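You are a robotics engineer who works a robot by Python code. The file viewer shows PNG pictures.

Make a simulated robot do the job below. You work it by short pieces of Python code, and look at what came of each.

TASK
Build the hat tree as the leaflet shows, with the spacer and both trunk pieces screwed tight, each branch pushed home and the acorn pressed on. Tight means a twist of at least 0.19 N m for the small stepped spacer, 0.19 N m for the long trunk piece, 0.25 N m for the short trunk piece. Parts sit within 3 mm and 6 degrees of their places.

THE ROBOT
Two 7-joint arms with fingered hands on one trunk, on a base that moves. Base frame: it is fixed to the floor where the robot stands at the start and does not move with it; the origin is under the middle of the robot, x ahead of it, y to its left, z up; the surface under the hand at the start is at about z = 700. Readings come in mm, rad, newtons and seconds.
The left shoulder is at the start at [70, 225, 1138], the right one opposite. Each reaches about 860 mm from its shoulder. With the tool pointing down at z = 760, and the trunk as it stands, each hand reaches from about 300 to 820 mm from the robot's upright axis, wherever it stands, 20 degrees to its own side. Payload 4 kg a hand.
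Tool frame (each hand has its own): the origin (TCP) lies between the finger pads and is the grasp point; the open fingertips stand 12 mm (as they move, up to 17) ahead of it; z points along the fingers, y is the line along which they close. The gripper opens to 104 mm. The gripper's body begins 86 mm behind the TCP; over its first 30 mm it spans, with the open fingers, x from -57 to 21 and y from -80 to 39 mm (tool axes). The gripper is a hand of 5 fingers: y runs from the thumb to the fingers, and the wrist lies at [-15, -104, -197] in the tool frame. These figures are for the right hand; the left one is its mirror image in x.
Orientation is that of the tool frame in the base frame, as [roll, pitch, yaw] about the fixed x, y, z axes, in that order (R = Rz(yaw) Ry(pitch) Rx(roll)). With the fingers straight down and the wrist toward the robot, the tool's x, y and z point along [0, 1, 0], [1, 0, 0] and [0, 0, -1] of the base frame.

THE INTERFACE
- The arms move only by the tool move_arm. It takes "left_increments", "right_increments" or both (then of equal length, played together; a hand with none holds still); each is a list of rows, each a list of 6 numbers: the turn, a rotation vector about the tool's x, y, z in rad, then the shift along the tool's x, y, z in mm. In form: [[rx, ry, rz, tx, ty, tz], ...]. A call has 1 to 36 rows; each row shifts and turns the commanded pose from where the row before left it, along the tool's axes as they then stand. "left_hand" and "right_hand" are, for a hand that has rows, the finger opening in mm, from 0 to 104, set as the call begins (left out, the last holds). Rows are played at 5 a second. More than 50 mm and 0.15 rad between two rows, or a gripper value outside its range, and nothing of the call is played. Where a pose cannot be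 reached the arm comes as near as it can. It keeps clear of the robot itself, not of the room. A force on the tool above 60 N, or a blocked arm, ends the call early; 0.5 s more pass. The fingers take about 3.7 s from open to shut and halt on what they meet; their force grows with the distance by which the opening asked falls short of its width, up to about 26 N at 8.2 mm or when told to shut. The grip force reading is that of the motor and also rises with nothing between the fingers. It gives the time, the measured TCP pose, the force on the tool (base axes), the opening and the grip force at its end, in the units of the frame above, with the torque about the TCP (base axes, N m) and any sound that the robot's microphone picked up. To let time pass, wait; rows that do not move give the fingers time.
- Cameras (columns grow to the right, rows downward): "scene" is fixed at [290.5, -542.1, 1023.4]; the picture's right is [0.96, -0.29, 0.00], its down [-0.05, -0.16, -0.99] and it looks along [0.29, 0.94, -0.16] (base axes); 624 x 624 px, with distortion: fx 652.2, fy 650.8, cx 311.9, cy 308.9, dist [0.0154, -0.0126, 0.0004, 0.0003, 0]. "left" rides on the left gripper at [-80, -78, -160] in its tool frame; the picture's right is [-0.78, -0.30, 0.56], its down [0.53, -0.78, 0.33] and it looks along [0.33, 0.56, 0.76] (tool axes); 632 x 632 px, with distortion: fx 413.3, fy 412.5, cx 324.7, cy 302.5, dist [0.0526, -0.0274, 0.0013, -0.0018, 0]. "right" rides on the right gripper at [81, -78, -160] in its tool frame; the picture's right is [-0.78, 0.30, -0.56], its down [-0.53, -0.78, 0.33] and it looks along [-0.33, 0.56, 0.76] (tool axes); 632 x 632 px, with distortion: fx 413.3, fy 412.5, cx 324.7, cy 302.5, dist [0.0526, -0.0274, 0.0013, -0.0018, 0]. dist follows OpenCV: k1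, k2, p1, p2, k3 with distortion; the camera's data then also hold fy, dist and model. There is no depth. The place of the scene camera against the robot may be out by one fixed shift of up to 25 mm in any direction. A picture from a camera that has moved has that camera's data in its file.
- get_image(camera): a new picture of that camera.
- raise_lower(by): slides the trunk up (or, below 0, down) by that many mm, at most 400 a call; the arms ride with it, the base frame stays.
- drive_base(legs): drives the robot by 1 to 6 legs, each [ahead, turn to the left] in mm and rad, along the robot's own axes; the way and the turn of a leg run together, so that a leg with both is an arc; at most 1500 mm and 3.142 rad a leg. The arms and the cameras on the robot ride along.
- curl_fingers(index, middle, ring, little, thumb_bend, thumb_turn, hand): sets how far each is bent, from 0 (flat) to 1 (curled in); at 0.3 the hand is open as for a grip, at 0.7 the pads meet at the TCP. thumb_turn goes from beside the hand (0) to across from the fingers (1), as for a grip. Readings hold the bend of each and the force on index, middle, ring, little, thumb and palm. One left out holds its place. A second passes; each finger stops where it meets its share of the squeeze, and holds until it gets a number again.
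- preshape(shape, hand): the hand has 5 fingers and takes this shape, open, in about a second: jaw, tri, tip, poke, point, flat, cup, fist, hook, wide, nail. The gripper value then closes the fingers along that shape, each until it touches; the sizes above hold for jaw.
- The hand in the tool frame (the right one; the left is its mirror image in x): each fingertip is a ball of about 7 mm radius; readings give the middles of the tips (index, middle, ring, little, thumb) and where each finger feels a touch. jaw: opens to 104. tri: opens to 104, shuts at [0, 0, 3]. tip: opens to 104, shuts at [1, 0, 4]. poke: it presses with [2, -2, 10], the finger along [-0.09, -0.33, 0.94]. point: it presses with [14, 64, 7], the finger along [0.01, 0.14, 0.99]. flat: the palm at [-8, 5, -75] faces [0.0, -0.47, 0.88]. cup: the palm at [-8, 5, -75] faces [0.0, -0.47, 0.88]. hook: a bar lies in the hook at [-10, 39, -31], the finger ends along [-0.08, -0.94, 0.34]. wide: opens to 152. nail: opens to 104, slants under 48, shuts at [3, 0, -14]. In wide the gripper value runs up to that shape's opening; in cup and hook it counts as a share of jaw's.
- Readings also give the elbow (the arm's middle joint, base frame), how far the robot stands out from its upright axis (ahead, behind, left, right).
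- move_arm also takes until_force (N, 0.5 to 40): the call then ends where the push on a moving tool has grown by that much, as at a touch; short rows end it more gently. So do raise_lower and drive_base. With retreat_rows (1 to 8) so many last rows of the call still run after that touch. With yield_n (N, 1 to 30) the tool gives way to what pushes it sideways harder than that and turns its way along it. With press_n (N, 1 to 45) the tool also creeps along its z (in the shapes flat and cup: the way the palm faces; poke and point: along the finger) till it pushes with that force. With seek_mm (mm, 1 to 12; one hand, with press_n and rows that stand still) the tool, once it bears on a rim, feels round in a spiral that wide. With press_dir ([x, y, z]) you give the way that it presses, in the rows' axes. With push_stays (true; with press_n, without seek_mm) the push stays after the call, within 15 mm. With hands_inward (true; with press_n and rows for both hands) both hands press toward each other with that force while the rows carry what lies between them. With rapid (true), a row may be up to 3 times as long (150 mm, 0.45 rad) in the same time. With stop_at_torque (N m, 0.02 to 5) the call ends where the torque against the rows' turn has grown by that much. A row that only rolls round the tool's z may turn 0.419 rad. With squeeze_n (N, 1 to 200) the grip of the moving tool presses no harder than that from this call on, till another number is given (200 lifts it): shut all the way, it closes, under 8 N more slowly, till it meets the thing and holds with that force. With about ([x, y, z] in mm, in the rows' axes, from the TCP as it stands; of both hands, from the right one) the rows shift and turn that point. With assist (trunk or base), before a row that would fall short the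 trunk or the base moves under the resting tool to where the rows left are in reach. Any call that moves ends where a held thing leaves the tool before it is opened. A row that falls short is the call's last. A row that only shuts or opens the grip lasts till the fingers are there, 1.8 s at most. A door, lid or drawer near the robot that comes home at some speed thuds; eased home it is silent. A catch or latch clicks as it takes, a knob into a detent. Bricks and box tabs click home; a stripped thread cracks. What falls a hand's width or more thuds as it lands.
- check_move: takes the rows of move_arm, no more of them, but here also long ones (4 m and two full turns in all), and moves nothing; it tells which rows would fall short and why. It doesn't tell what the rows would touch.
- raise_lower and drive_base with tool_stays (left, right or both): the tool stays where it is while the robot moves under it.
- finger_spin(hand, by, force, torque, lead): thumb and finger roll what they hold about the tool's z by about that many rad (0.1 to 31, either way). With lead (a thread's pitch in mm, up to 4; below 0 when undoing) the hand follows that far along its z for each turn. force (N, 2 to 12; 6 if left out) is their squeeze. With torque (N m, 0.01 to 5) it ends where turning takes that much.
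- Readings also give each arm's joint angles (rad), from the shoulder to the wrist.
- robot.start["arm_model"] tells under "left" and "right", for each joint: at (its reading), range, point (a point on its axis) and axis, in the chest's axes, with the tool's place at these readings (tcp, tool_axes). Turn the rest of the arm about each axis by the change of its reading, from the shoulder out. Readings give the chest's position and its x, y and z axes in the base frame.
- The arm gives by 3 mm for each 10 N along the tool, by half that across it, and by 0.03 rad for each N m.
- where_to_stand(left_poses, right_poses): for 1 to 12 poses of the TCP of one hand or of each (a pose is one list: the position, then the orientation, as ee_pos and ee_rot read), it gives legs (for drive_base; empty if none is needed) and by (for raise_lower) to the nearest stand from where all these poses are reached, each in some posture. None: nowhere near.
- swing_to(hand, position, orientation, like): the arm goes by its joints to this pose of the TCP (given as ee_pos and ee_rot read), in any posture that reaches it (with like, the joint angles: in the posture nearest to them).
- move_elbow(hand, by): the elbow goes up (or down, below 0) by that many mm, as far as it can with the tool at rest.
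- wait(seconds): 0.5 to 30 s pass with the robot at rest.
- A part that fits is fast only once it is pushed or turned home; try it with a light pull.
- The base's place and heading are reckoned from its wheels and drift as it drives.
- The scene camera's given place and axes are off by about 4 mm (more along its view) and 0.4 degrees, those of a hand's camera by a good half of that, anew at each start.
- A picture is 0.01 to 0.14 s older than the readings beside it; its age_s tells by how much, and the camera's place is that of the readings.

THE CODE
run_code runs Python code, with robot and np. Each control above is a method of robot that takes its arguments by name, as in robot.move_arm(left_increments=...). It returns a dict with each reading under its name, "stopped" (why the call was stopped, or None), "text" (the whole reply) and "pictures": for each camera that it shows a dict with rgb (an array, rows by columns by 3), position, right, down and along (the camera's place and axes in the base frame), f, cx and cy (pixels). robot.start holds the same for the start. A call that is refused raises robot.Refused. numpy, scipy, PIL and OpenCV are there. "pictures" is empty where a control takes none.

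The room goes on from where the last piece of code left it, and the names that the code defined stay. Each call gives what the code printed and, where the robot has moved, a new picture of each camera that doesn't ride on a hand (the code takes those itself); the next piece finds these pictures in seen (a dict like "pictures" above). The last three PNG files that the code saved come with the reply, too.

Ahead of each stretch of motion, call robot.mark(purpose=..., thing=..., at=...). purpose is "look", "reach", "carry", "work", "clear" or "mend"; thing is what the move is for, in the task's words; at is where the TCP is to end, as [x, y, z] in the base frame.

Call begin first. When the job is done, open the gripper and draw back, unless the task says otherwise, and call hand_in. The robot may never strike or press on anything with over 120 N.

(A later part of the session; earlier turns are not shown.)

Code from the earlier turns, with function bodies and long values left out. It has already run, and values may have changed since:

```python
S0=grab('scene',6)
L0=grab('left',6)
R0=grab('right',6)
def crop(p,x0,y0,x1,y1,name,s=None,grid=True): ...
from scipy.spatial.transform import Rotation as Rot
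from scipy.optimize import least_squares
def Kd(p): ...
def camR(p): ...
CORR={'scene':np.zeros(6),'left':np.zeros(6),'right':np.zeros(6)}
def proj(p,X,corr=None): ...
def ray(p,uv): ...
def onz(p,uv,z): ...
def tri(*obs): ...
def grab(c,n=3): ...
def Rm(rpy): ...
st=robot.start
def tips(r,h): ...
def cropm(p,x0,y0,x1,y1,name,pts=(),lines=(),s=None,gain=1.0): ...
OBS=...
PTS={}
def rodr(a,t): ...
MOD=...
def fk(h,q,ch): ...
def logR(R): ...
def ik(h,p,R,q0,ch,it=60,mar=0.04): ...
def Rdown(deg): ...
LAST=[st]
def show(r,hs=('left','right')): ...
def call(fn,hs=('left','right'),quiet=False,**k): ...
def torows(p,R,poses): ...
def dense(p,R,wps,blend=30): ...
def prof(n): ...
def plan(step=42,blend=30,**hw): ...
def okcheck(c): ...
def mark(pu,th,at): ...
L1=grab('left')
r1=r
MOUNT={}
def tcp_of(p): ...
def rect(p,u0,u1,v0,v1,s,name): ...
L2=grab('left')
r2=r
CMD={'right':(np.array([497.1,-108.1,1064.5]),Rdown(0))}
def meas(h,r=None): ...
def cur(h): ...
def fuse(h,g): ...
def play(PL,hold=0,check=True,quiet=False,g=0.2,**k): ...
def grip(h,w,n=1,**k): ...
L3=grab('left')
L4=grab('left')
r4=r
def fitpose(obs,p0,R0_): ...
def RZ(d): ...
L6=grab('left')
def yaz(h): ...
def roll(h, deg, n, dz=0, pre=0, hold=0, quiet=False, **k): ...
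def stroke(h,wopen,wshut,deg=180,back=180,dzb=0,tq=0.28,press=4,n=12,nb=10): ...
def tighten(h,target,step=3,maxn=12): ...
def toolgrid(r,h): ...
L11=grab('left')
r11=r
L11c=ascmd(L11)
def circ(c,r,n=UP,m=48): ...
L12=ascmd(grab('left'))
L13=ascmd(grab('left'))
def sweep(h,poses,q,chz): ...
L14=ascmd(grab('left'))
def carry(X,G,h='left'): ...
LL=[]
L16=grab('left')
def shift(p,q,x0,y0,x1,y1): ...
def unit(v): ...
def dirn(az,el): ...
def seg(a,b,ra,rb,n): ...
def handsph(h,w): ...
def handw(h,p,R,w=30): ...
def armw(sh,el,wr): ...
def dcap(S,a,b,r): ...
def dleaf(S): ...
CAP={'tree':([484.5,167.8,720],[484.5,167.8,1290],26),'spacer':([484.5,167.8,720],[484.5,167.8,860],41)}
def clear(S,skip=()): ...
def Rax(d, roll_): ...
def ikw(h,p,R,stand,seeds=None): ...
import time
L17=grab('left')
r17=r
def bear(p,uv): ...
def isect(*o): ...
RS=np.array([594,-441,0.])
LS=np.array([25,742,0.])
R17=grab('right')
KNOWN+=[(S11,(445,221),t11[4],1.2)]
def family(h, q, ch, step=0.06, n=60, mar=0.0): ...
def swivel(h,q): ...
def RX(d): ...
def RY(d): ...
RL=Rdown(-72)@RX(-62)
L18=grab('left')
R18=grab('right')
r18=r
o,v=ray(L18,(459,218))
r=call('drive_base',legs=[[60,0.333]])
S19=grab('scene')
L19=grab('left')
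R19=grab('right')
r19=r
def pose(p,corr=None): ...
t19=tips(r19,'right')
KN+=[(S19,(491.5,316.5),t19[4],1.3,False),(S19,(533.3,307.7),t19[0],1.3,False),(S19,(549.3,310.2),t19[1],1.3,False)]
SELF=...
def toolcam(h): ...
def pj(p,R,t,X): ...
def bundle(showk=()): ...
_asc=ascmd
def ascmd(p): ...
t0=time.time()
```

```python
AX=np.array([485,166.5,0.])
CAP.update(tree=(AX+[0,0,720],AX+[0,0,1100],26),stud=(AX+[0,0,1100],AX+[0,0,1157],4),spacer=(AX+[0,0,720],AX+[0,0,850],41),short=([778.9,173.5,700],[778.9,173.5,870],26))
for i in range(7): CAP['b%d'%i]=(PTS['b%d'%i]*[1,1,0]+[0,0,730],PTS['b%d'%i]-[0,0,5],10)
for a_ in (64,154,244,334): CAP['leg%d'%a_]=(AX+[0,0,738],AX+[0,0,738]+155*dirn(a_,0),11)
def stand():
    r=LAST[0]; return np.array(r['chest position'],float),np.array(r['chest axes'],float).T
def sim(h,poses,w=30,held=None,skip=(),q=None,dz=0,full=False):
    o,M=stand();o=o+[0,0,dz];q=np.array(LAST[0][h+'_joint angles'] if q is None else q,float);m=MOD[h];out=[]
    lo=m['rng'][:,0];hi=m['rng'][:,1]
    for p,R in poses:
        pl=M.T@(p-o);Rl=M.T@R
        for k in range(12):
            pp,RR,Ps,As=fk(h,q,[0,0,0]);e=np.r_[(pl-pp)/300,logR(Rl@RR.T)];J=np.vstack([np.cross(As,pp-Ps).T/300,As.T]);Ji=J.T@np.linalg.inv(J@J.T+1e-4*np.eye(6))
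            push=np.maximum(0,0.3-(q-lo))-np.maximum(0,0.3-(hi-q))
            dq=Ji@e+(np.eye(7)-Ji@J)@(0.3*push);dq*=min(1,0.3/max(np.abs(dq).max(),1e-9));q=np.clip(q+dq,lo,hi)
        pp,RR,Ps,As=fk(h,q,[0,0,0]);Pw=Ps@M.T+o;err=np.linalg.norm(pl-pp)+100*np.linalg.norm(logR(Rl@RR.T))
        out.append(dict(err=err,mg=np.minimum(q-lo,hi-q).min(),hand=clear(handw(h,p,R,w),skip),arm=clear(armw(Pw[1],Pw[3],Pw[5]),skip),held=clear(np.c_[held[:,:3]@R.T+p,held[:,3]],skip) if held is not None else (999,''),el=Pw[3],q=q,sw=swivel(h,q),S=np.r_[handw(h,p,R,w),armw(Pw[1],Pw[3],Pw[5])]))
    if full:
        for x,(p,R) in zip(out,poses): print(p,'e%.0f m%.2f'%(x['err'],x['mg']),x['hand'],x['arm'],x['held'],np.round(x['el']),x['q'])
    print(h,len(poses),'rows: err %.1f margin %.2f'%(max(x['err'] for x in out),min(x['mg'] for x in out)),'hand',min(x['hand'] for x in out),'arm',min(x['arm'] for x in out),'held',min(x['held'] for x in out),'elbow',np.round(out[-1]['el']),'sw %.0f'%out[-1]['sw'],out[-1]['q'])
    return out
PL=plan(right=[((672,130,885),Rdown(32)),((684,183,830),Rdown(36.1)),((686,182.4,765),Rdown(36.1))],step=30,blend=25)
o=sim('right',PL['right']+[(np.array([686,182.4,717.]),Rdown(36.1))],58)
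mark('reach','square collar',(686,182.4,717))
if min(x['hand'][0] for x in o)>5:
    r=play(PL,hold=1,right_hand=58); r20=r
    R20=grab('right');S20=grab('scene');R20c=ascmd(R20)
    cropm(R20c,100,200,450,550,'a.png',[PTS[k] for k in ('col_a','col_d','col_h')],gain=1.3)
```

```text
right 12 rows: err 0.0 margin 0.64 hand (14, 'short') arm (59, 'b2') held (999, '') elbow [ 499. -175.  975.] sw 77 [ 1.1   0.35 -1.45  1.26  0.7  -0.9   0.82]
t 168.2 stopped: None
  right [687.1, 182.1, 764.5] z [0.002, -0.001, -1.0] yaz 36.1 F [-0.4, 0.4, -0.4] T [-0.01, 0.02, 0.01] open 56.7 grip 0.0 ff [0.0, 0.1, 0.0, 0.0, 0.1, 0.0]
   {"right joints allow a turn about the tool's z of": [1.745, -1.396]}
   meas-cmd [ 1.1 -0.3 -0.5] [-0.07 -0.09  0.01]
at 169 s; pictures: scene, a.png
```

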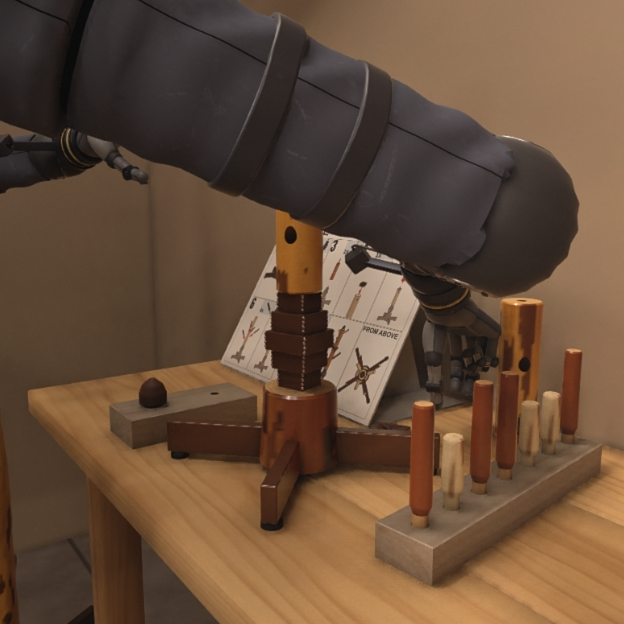

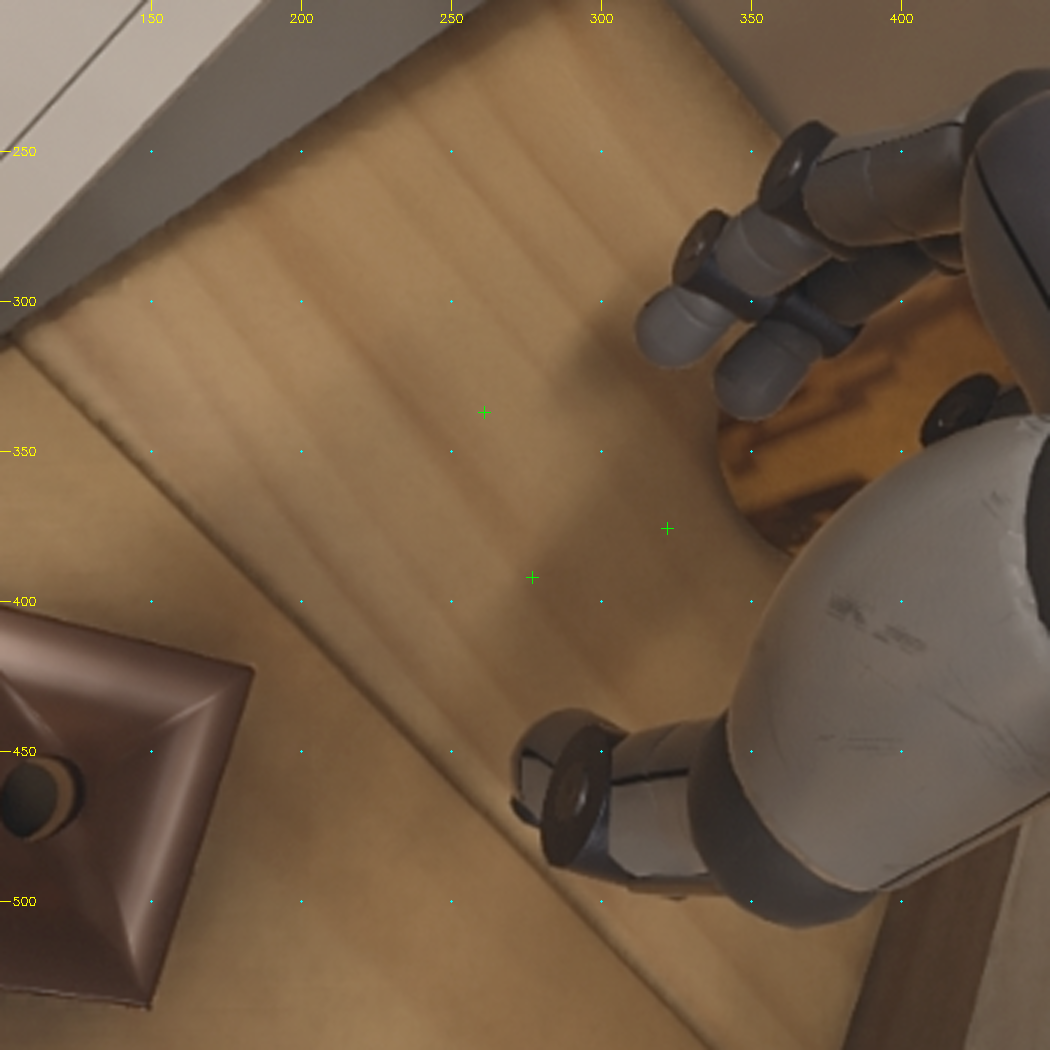

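```python
R20b=ascmd(grab('right'));L20=grab('left')
print(onz(R20b,(112,465),721.8),onz(R20b,(184,421.5),721.8),onz(R20b,(150,535),721.8))
cropm(R20b,0,0,632,632,'a.png',[PTS[k] for k in ('col_a','col_d','col_h','lf_br')],[circ((778.9,173.5,701.5),26)],gain=1.3,s=2)
cropm(L20,200,230,632,632,'b.png',[PTS[k] for k in ('stud','short_top','lf_tr','b0','b6')],gain=1.3)
cropm(S20,300,230,560,480,'c.png',[onz(R20b,(112,465),721.8)],gain=1.3)
print(r['text'][-400:])
```

```text
[603.68 190.91 721.8 ] [636.18 192.39 721.8 ] [605.64 158.41 721.8 ]
.166, 0.38, -1.419, 1.347, 0.747, -0.998, 0.815]
right_elbow: [507.8, -180.7, 996.7]
right joints allow a turn about the tool's z of: [1.745, -1.396]
trunk travel left (down, up): [-612.0, 328.0]
robot x, y, heading: [61.7, 10.9, 0.342]
stands out: [719.0, 270.0, 608.0, 402.0]
chest position: [59.8, 9.2, 1116.7]
chest axes: [[0.9438, 0.3304, -0.0001], [-0.3304, 0.9438, 0.0], [0.0001, 0.0001, 1.0]]
at 169 s; pictures: a.png, b.png, c.png
```

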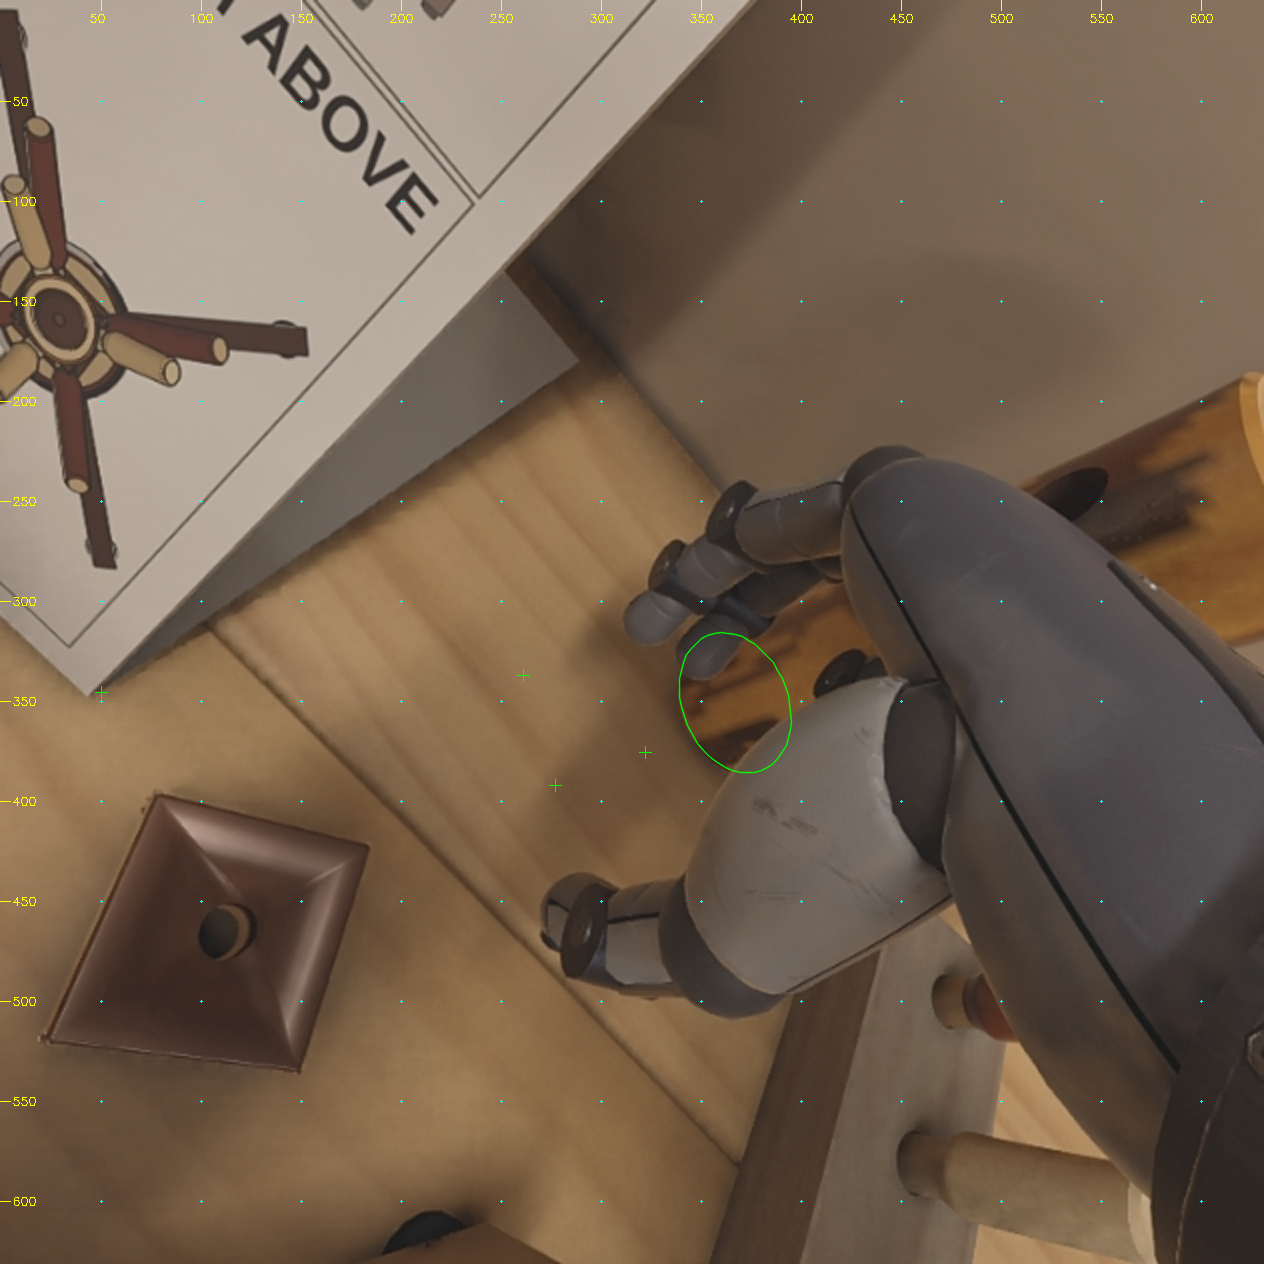

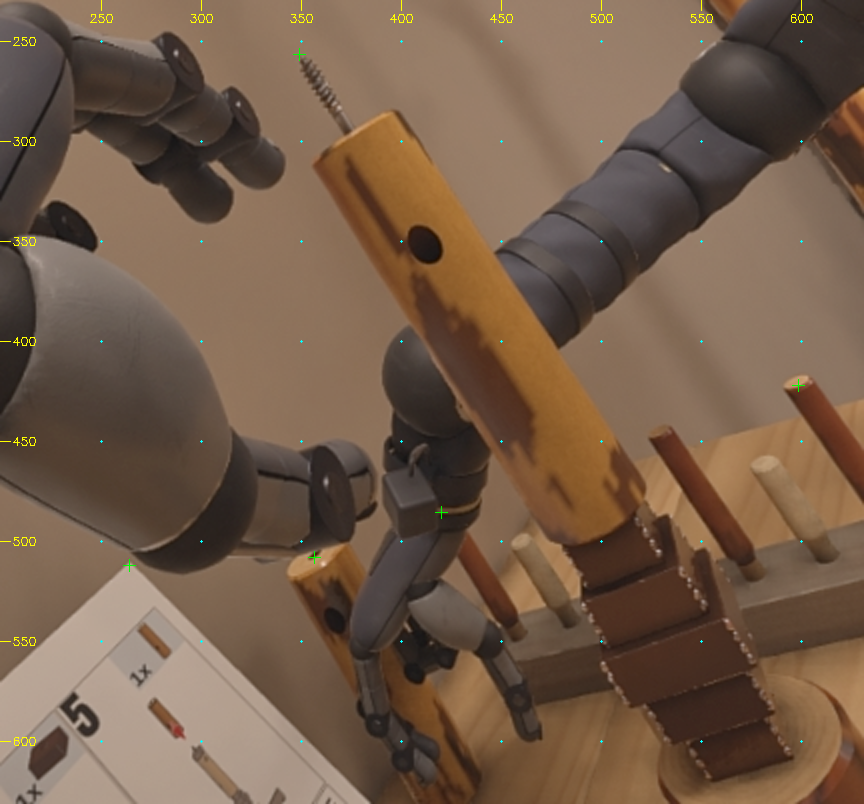

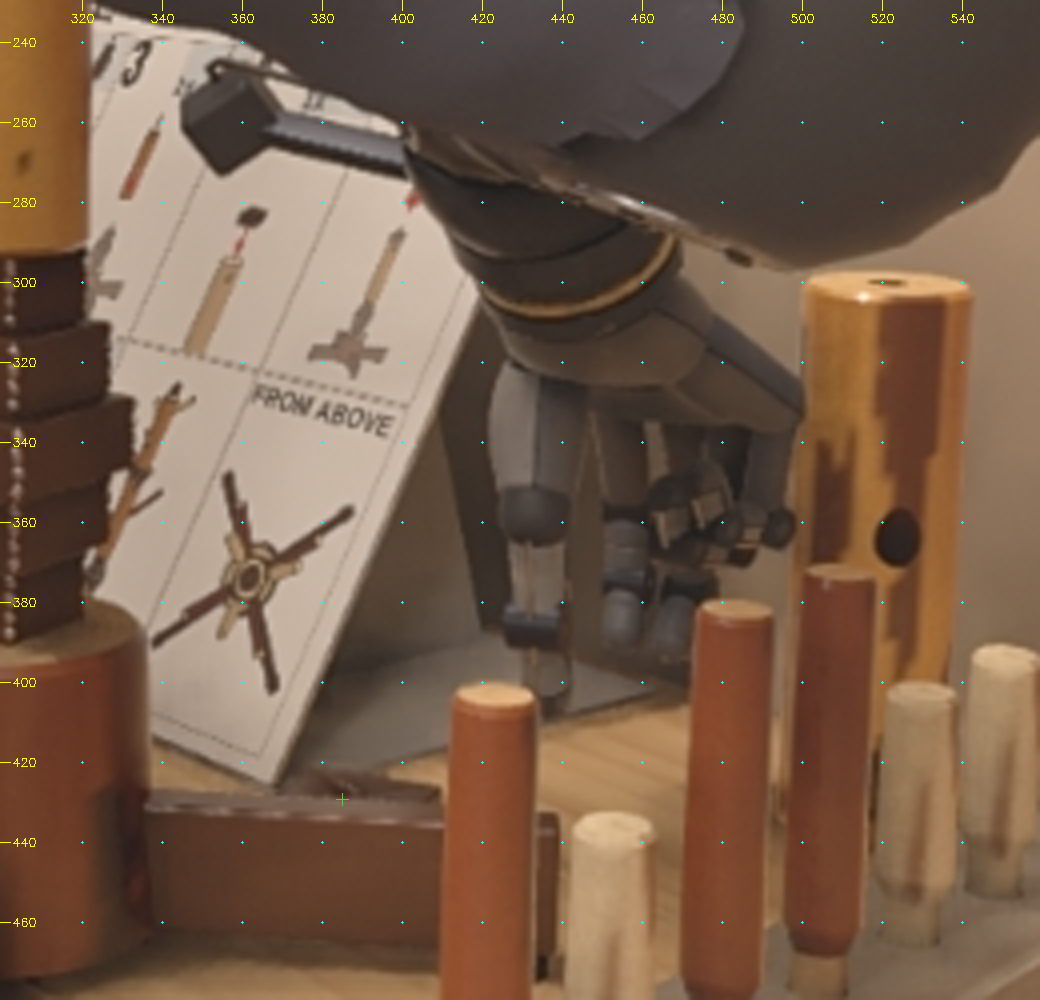

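```python
cs=np.array([onz(R20b,uv,721.8) for uv in [(77,395.5),(184,421.5),(150,535),(23,519.5)]]);cc=cs.mean(0)
yw=np.mean([(np.degrees(np.arctan2(*(c-cc)[1::-1]))+45)%90 for c in cs]);print(cs,cc,yw)
Rc2=Rdown(yw+90)
PL=plan(right=[((672,178,775),Rdown(88)),((612,188,775),Rdown(yw+86)),((cc[0],cc[1],752),Rc2)],step=36,blend=20)
o=sim('right',PL['right']+[(np.array([cc[0],cc[1],717.]),Rc2)],58,full=True)
print(robot.check_move(right_increments=torows(*cur('right'),PL['right']+[(np.array([cc[0],cc[1],717.]),Rc2)]))['text'])
```

```text
[[602.76 223.09 721.8 ]
 [636.18 192.39 721.8 ]
 [605.64 158.41 721.8 ]
 [572.33 189.23 721.8 ]] [604.23 190.78 721.8 ] 47.686902773580925
[685.53 182.13 765.39] e0 m0.79 (13, 'short') (76, 'tree') (999, '') [ 508. -185.  997.] [ 1.17  0.39 -1.42  1.35  0.78 -0.97  0.76]
[684.15 181.71 766.37] e0 m0.80 (11, 'short') (84, 'tree') (999, '') [ 509. -190. 1000.] [ 1.18  0.4  -1.43  1.34  0.85 -0.93  0.65]
[682.43 181.18 767.59] e0 m0.82 (10, 'short') (93, 'b2') (999, '') [ 510. -194. 1003.] [ 1.19  0.42 -1.43  1.33  0.95 -0.88  0.49]
[680.7  180.66 768.82] e0 m0.83 (10, 'short') (93, 'b2') (999, '') [ 511. -197. 1006.] [ 1.2   0.43 -1.44  1.31  1.06 -0.84  0.32]
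[678.98 180.13 770.04] e0 m0.83 (11, 'short') (94, 'b2') (999, '') [ 512. -198. 1009.] [ 1.2   0.43 -1.44  1.29  1.18 -0.82  0.13]
[677.25 179.6  771.27] e0 m0.83 (14, 'short') (93, 'b3') (999, '') [ 512. -197. 1010.] [ 1.21  0.43 -1.43  1.25  1.3  -0.81 -0.06]
[675.53 179.08 772.49] e0 m0.82 (17, 'short') (93, 'b3') (999, '') [ 513. -194. 1010.] [ 1.21  0.42 -1.41  1.21  1.41 -0.83 -0.26]
[673.8  178.55 773.72] e0 m0.81 (22, 'short') (94, 'b3') (999, '') [ 512. -190. 1009.] [ 1.2   0.41 -1.39  1.17  1.51 -0.87 -0.45]
[671.18 178.29 774.78] e0 m0.79 (26, 'short') (94, 'b3') (999, '') [ 512. -184. 1008.] [ 1.2   0.39 -1.36  1.12  1.6  -0.92 -0.62]
[664.11 179.31 775.  ] e0 m0.77 (26, 'leaf') (94, 'b3') (999, '') [ 512. -178. 1006.] [ 1.2   0.37 -1.35  1.09  1.66 -0.97 -0.76]
[655.85 180.69 775.  ] e0 m0.75 (23, 'leaf') (94, 'b3') (999, '') [ 511. -172. 1005.] [ 1.2   0.35 -1.33  1.06  1.7  -1.03 -0.89]
[647.58 182.07 775.  ] e0 m0.73 (25, 'leaf') (94, 'short') (999, '') [ 511. -164. 1005.] [ 1.2   0.33 -1.32  1.02  1.74 -1.09 -1.01]
[639.32 183.45 775.  ] e0 m0.70 (27, 'leaf') (89, 'short') (999, '') [ 510. -155. 1005.] [ 1.2   0.3  -1.32  0.99  1.77 -1.16 -1.12]
[631.05 184.82 775.  ] e0 m0.67 (32, 'leaf') (85, 'short') (999, '') [ 510. -146. 1005.] [ 1.2   0.27 -1.31  0.95  1.8  -1.22 -1.23]
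[622.79 186.2  775.  ] e0 m0.64 (35, 'leaf') (80, 'short') (999, '') [ 509. -136. 1006.] [ 1.21  0.24 -1.31  0.91  1.82 -1.29 -1.33]
[614.39 187.69 773.58] e0 m0.61 (37, 'leaf') (76, 'short') (999, '') [ 507. -125. 1007.] [ 1.21  0.21 -1.32  0.87  1.83 -1.35 -1.43]
[607.58 189.58 761.93] e0 m0.58 (35, 'leaf') (66, 'short') (999, '') [ 504. -114. 1003.] [ 1.2   0.17 -1.33  0.83  1.84 -1.38 -1.51]
[604.23 190.78 752.  ] e0 m0.56 (32, 'leaf') (59, 'short') (999, '') [ 501. -108. 1000.] [ 1.19  0.15 -1.33  0.8   1.84 -1.38 -1.55]
[604.23 190.78 717.  ] e0 m0.51 (17, 'leaf') (41, 'short') (999, '') [492. -95. 986.] [ 1.15  0.11 -1.34  0.69  1.83 -1.36 -1.64]
right 19 rows: err 0.0 margin 0.51 hand (10, 'short') arm (41, 'short') held (999, '') elbow [492. -95. 986.] sw 72 [ 1.15  0.11 -1.34  0.69  1.83 -1.36 -1.64]
every row is in reach
right fingertips at the last pose, as now bent (base frame): [[572.0, 209.0, 713.0], [584.0, 222.0, 713.0], [627.0, 205.0, 772.0], [635.0, 213.0, 779.0], [631.0, 167.0, 714.0]]
at 169 s; pictures: scene
```

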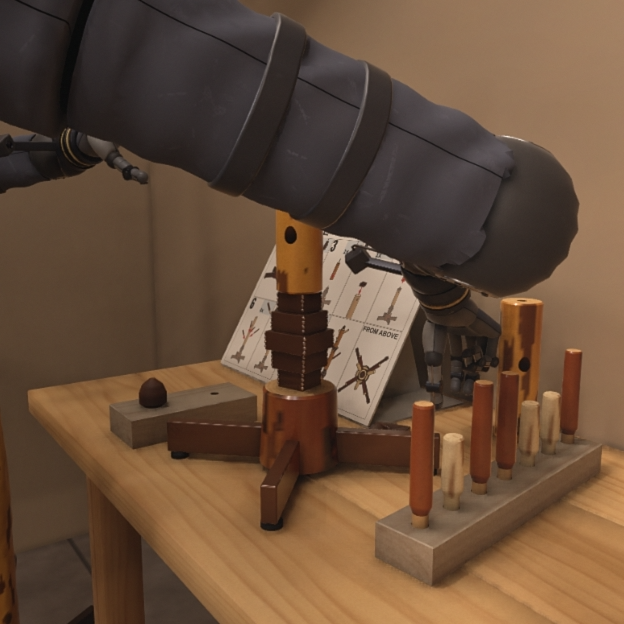

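```python
PL=plan(right=[((660,181,775),Rdown(88)),((612,188,772),Rdown(yw+84)),((cc[0],cc[1],750),Rc2)],step=42,blend=20)
o=sim('right',PL['right'],58)
mark('reach','square collar',(cc[0],cc[1],717))
r=play(PL,hold=1); r21=r
R21=ascmd(grab('right'))
cropm(R21,100,200,450,550,'a.png',list(cs)+[cc],gain=1.3)
```

```text
right 16 rows: err 0.0 margin 0.55 hand (13, 'short') arm (58, 'short') held (999, '') elbow [ 501. -108. 1000.] sw 73 [ 1.19  0.15 -1.34  0.79  1.84 -1.38 -1.56]
t 172.3 stopped: None
  right [603.4, 192.4, 751.5] z [-0.001, 0.004, -1.0] yaz 137.5 F [0.5, 0.1, 0.1] T [-0.01, 0.0, -0.01] open 56.7 grip 0.1 ff [0.0, 0.1, 0.0, 0.0, 0.0, 0.1]
   {"right joints allow a turn about the tool's z of": [3.84, -0.349]}
   meas-cmd [-0.83  1.62  1.5 ] [ 0.22  0.07 -0.21]
at 172 s; pictures: scene, a.png
```

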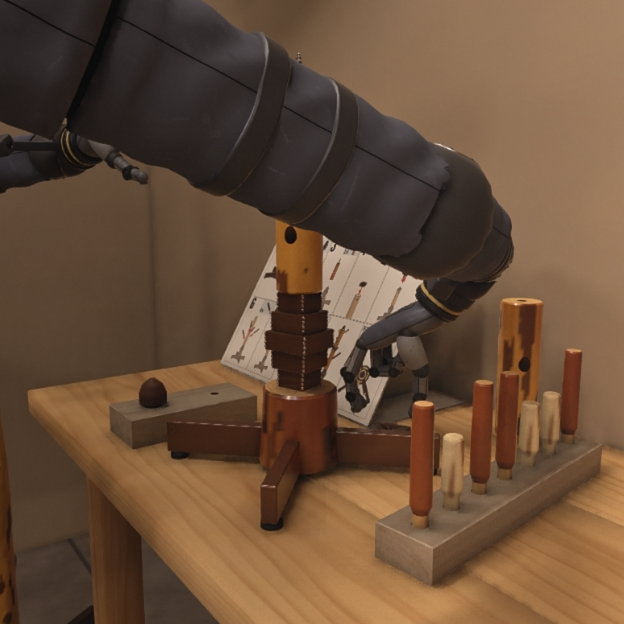

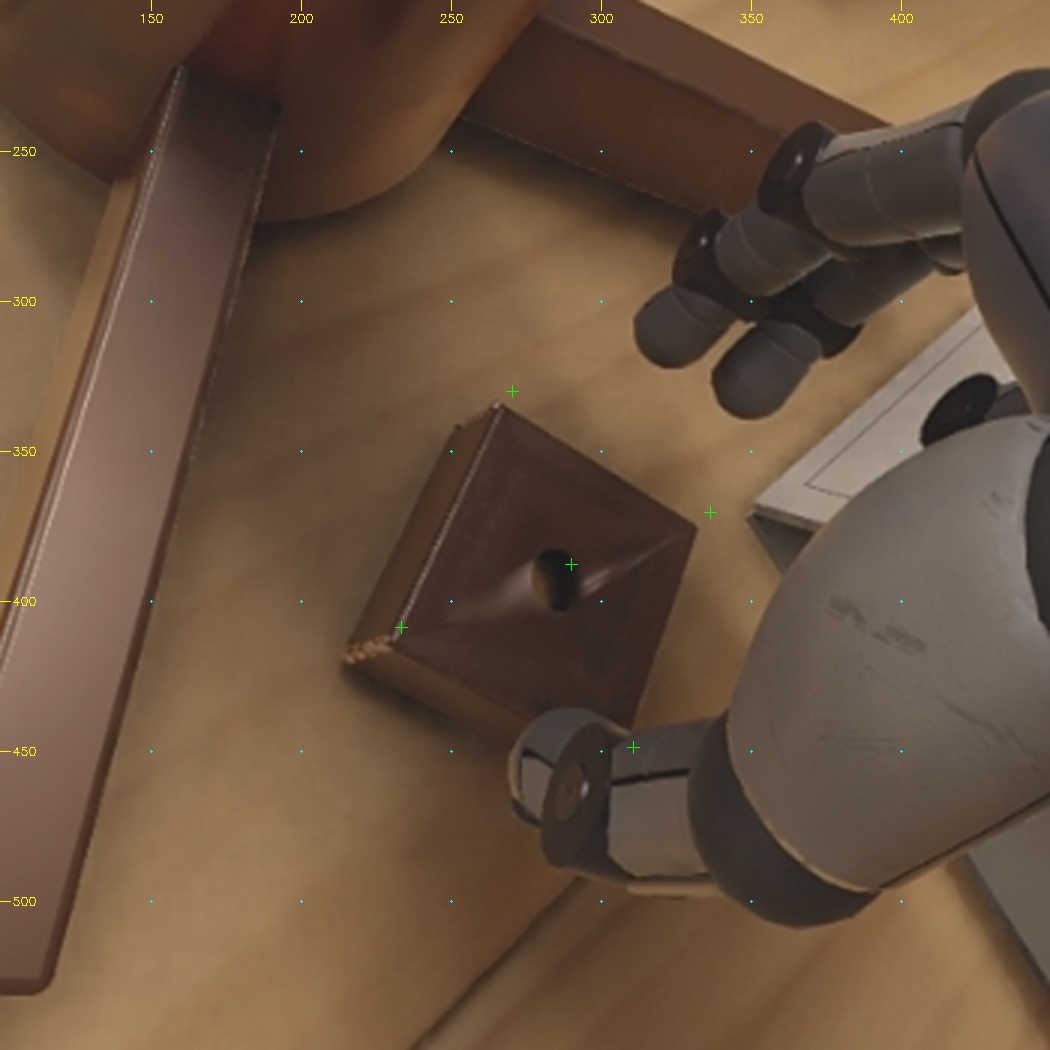

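```python
X,e=tri((R20b,(113,465)),(R21,(285.5,393)));print(X,e)
for a_,b_ in [((77,395.5),(331.5,375)),((23,519.5),(266,334)),((150,535),(230.5,413.5))]: print(tri((R20b,a_),(R21,b_)))
c2=onz(R21,(285.5,393),721);print(c2)
r=play(plan(right=[((c2[0],c2[1],735),Rc2),((c2[0],c2[1],716.5),Rc2)],step=10,blend=5),hold=1)
if np.linalg.norm(r['right_wrist_force'])<3 and max(r['right_finger forces'])<0.5:
    r=grip('right',31)
R22=ascmd(grab('right'));G_col=cur('right')
cropm(R22,180,250,450,520,'a.png',[c2],gain=1.3)
```

```text
[605.27 190.52 715.89] [[0.9, -0.8], [-1.0, -1.5]]
(array([603.91, 223.92, 714.91]), [[0.4, -0.3], [-0.5, -0.6]])
(array([572.46, 188.99, 716.44]), [[0.5, -0.5], [-0.6, -1.2]])
(array([606.62, 157.72, 718.22]), [[0.9, -0.9], [-1.0, -1.5]])
[606.21 187.87 721.  ]
t 173.7 stopped: None
  right [605.8, 189.4, 716.4] z [-0.001, 0.004, -1.0] yaz 137.5 F [-0.5, -1.2, 0.2] T [0.01, -0.02, 0.0] open 56.7 grip 0.0 ff [0.0, 0.0, 0.0, 0.0, 0.0, 0.1]
   {"right joints allow a turn about the tool's z of": [3.665, -0.175]}
   meas-cmd [-0.41  1.53 -0.1 ] [ 0.22  0.07 -0.21]
t 174.8 stopped: None
  right [605.8, 189.1, 716.2] z [-0.001, 0.004, -1.0] yaz 137.4 F [-0.2, -0.1, 0.3] T [0.01, 0.0, -0.02] open 37.6 grip 25.2 ff [12.3, 12.2, 0.0, 0.1, 24.6, 0.0]
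   {'left_mean force': [-0.13, -0.18, -0.04], 'right_mean force': [0.21, -0.05, 0.1], 'right_touch': [[8.8, 24.8, 3.5], [-9.7, 24.1, 4.3], None, None, [-0.6, -21.1, 2.8]], "right joints allow a turn about the tool's z of": [3.665, -0.175]}
   meas-cmd [-0.33  0.92 -0.28] [ 0.18  0.06 -0.23]
at 175 s; pictures: scene, a.png
```

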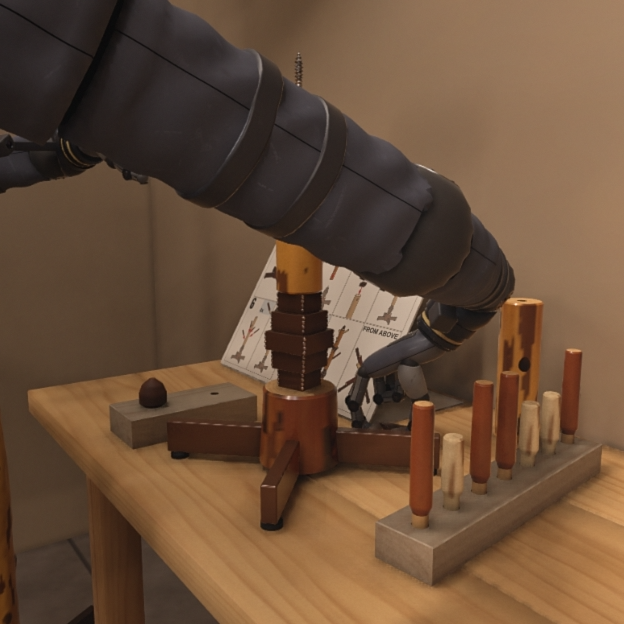

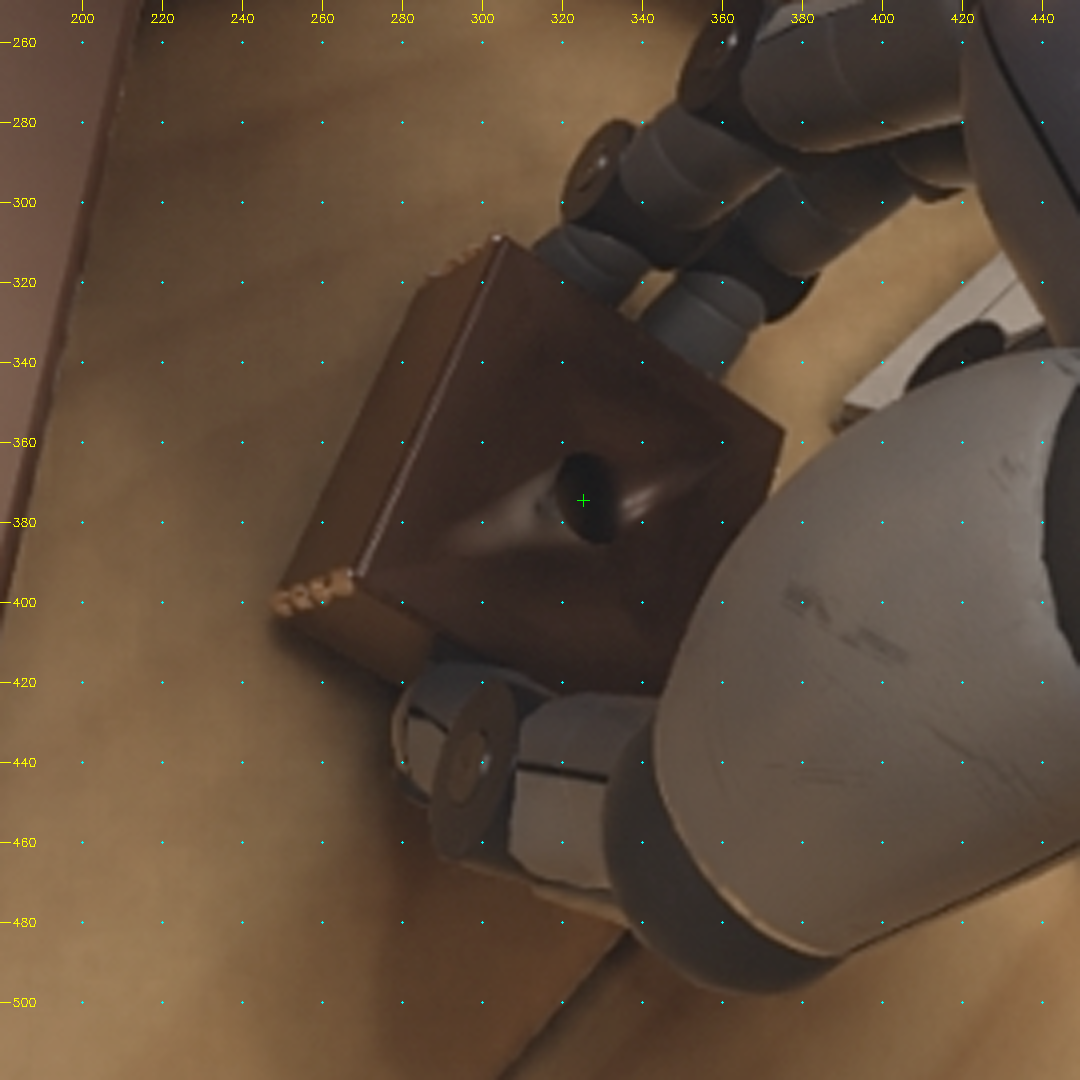

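```python
mark('carry','square collar',(484.7,166.6,1127))
def lift(by,**k):
    z0={h:meas(h)[0] for h in CMD};r=call('raise_lower',by=by,**k)
    for h in CMD:
        if k.get('tool_stays') not in (h,'both'): CMD[h]=(CMD[h][0]+[0,0,by],CMD[h][1])
        print('   meas-cmd',h,meas(h)[0]-CMD[h][0]); fuse(h,0.4 if np.linalg.norm(meas(h)[0]-CMD[h][0])<4 else 1)
    return r
r=lift(170)
for ye in (39,129):
    PL=plan(right=[((625,165,1060),Rdown((137+ye)/2+10)),((590,160,1200),Rdown(ye+10)),((485.5,165,1200),Rdown(ye)),((485.5,165,1186),Rdown(ye))],blend=30)
    o=sim('right',PL['right'],40,held=np.array([[0,0,7,33.]]),skip=('stud',))
    print(min(dcap(np.r_[x['S']],*CAP['stud']) for x in o),robot.check_move(right_increments=torows(*cur('right'),PL['right']))['text'][:150])
```

```text
t 177.3 stopped: None
  left [338.1, 335.1, 1238.7] z [0.535, -0.701, -0.472] yaz -52.6 F [0.1, -0.8, -0.7] T [0.01, 0.0, -0.03] open 64.2 grip 0.0 ff [0.0, 0.0, 0.0, 0.1, 0.0, 0.0]
  right [605.6, 189.0, 885.8] z [0.0, 0.003, -1.0] yaz 137.4 F [0.2, 0.5, -1.2] T [0.0, 0.02, -0.02] open 37.2 grip 20.3 ff [9.6, 9.7, 0.0, 0.0, 19.1, 0.0]
   {'right_touch': [[9.0, 23.2, 3.7], [-8.4, 23.7, 4.0], None, None, [-0.3, -23.6, 3.5]]}
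   meas-cmd right [-0.53  0.82 -0.68]
   meas-cmd left [ 0.8 -0.6 -1.9]
right 17 rows: err 0.0 margin 0.42 hand (52, 'tree') arm (118, 'rsb') held (20, 'tree') elbow [ 526. -198. 1337.] sw 89 [ 1.72  0.45 -1.4   2.1   1.19 -1.53  1.3 ]
25.15994032295415 every row is in reach
right fingertips at the last pose, as now bent (base frame): [[502.0, 190.0, 1182.0], [512.0, 177.0, 1182.0], [498.0, 144.0, 125
right 13 rows: err 0.0 margin 0.33 hand (52, 'tree') arm (118, 'tree') held (20, 'tree') elbow [ 530. -197. 1276.] sw 73 [ 1.51  0.45 -1.19  1.65  1.96 -1.42 -0.68]
24.709156754935236 every row is in reach
right fingertips at the last pose, as now bent (base frame): [[461.0, 182.0, 1182.0], [474.0, 193.0, 1182.0], [507.0, 179.0, 125
at 177 s; pictures: scene
```

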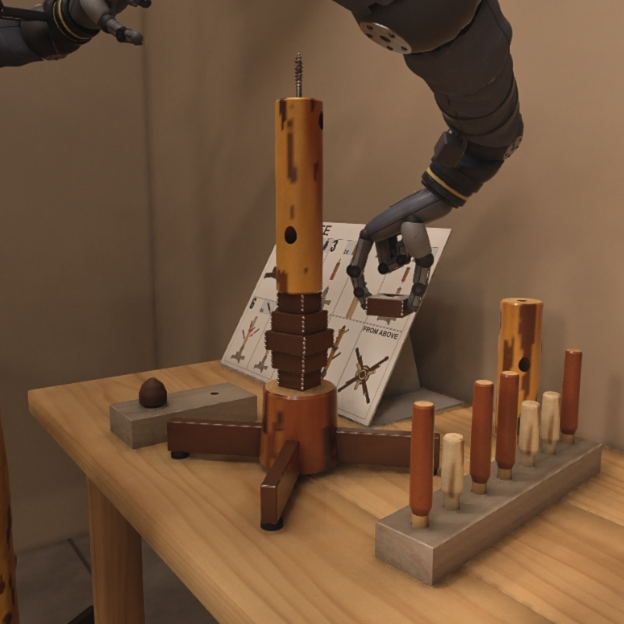

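```python
PL=plan(right=[((600,180,1080),Rdown(132)),((575,172,1200),Rdown(130)),((485.5,165.5,1200),Rdown(129)),((485.3,165.7,1183),Rdown(129))],blend=35)
r=play(PL,hold=1)
S23=grab('scene');L23=grab('left');R23=ascmd(grab('right'));r23=r
cropm(S23,255,0,345,110,'a.png',[PTS['stud']],gain=1.4)
u=proj(L23,PTS['stud']);cropm(L23,u[0]-60,u[1]-60,u[0]+60,u[1]+60,'b.png',[PTS['stud']],gain=1.4)
cropm(R23,150,250,450,520,'c.png',[PTS['stud']],[circ(AX+[0,0,1110],26)],gain=1.3)
```

```text
t 180.1 stopped: None
  right [486.0, 167.2, 1182.8] z [-0.001, -0.004, -1.0] yaz 129.0 F [0.8, 0.7, -0.5] T [0.03, 0.05, -0.01] open 37.2 grip 20.1 ff [9.5, 9.6, 0.0, 0.0, 19.1, 0.0]
   {'right_touch': [[8.6, 22.8, 4.0], [-7.7, 23.2, 3.7], None, None, [-0.6, -23.9, 2.8]], "right joints allow a turn about the tool's z of": [3.84, -2.269]}
   meas-cmd [ 0.7  1.5 -0.2] [-0.22  0.04 -0.  ]
at 180 s; pictures: scene, a.png, b.png, c.png
```

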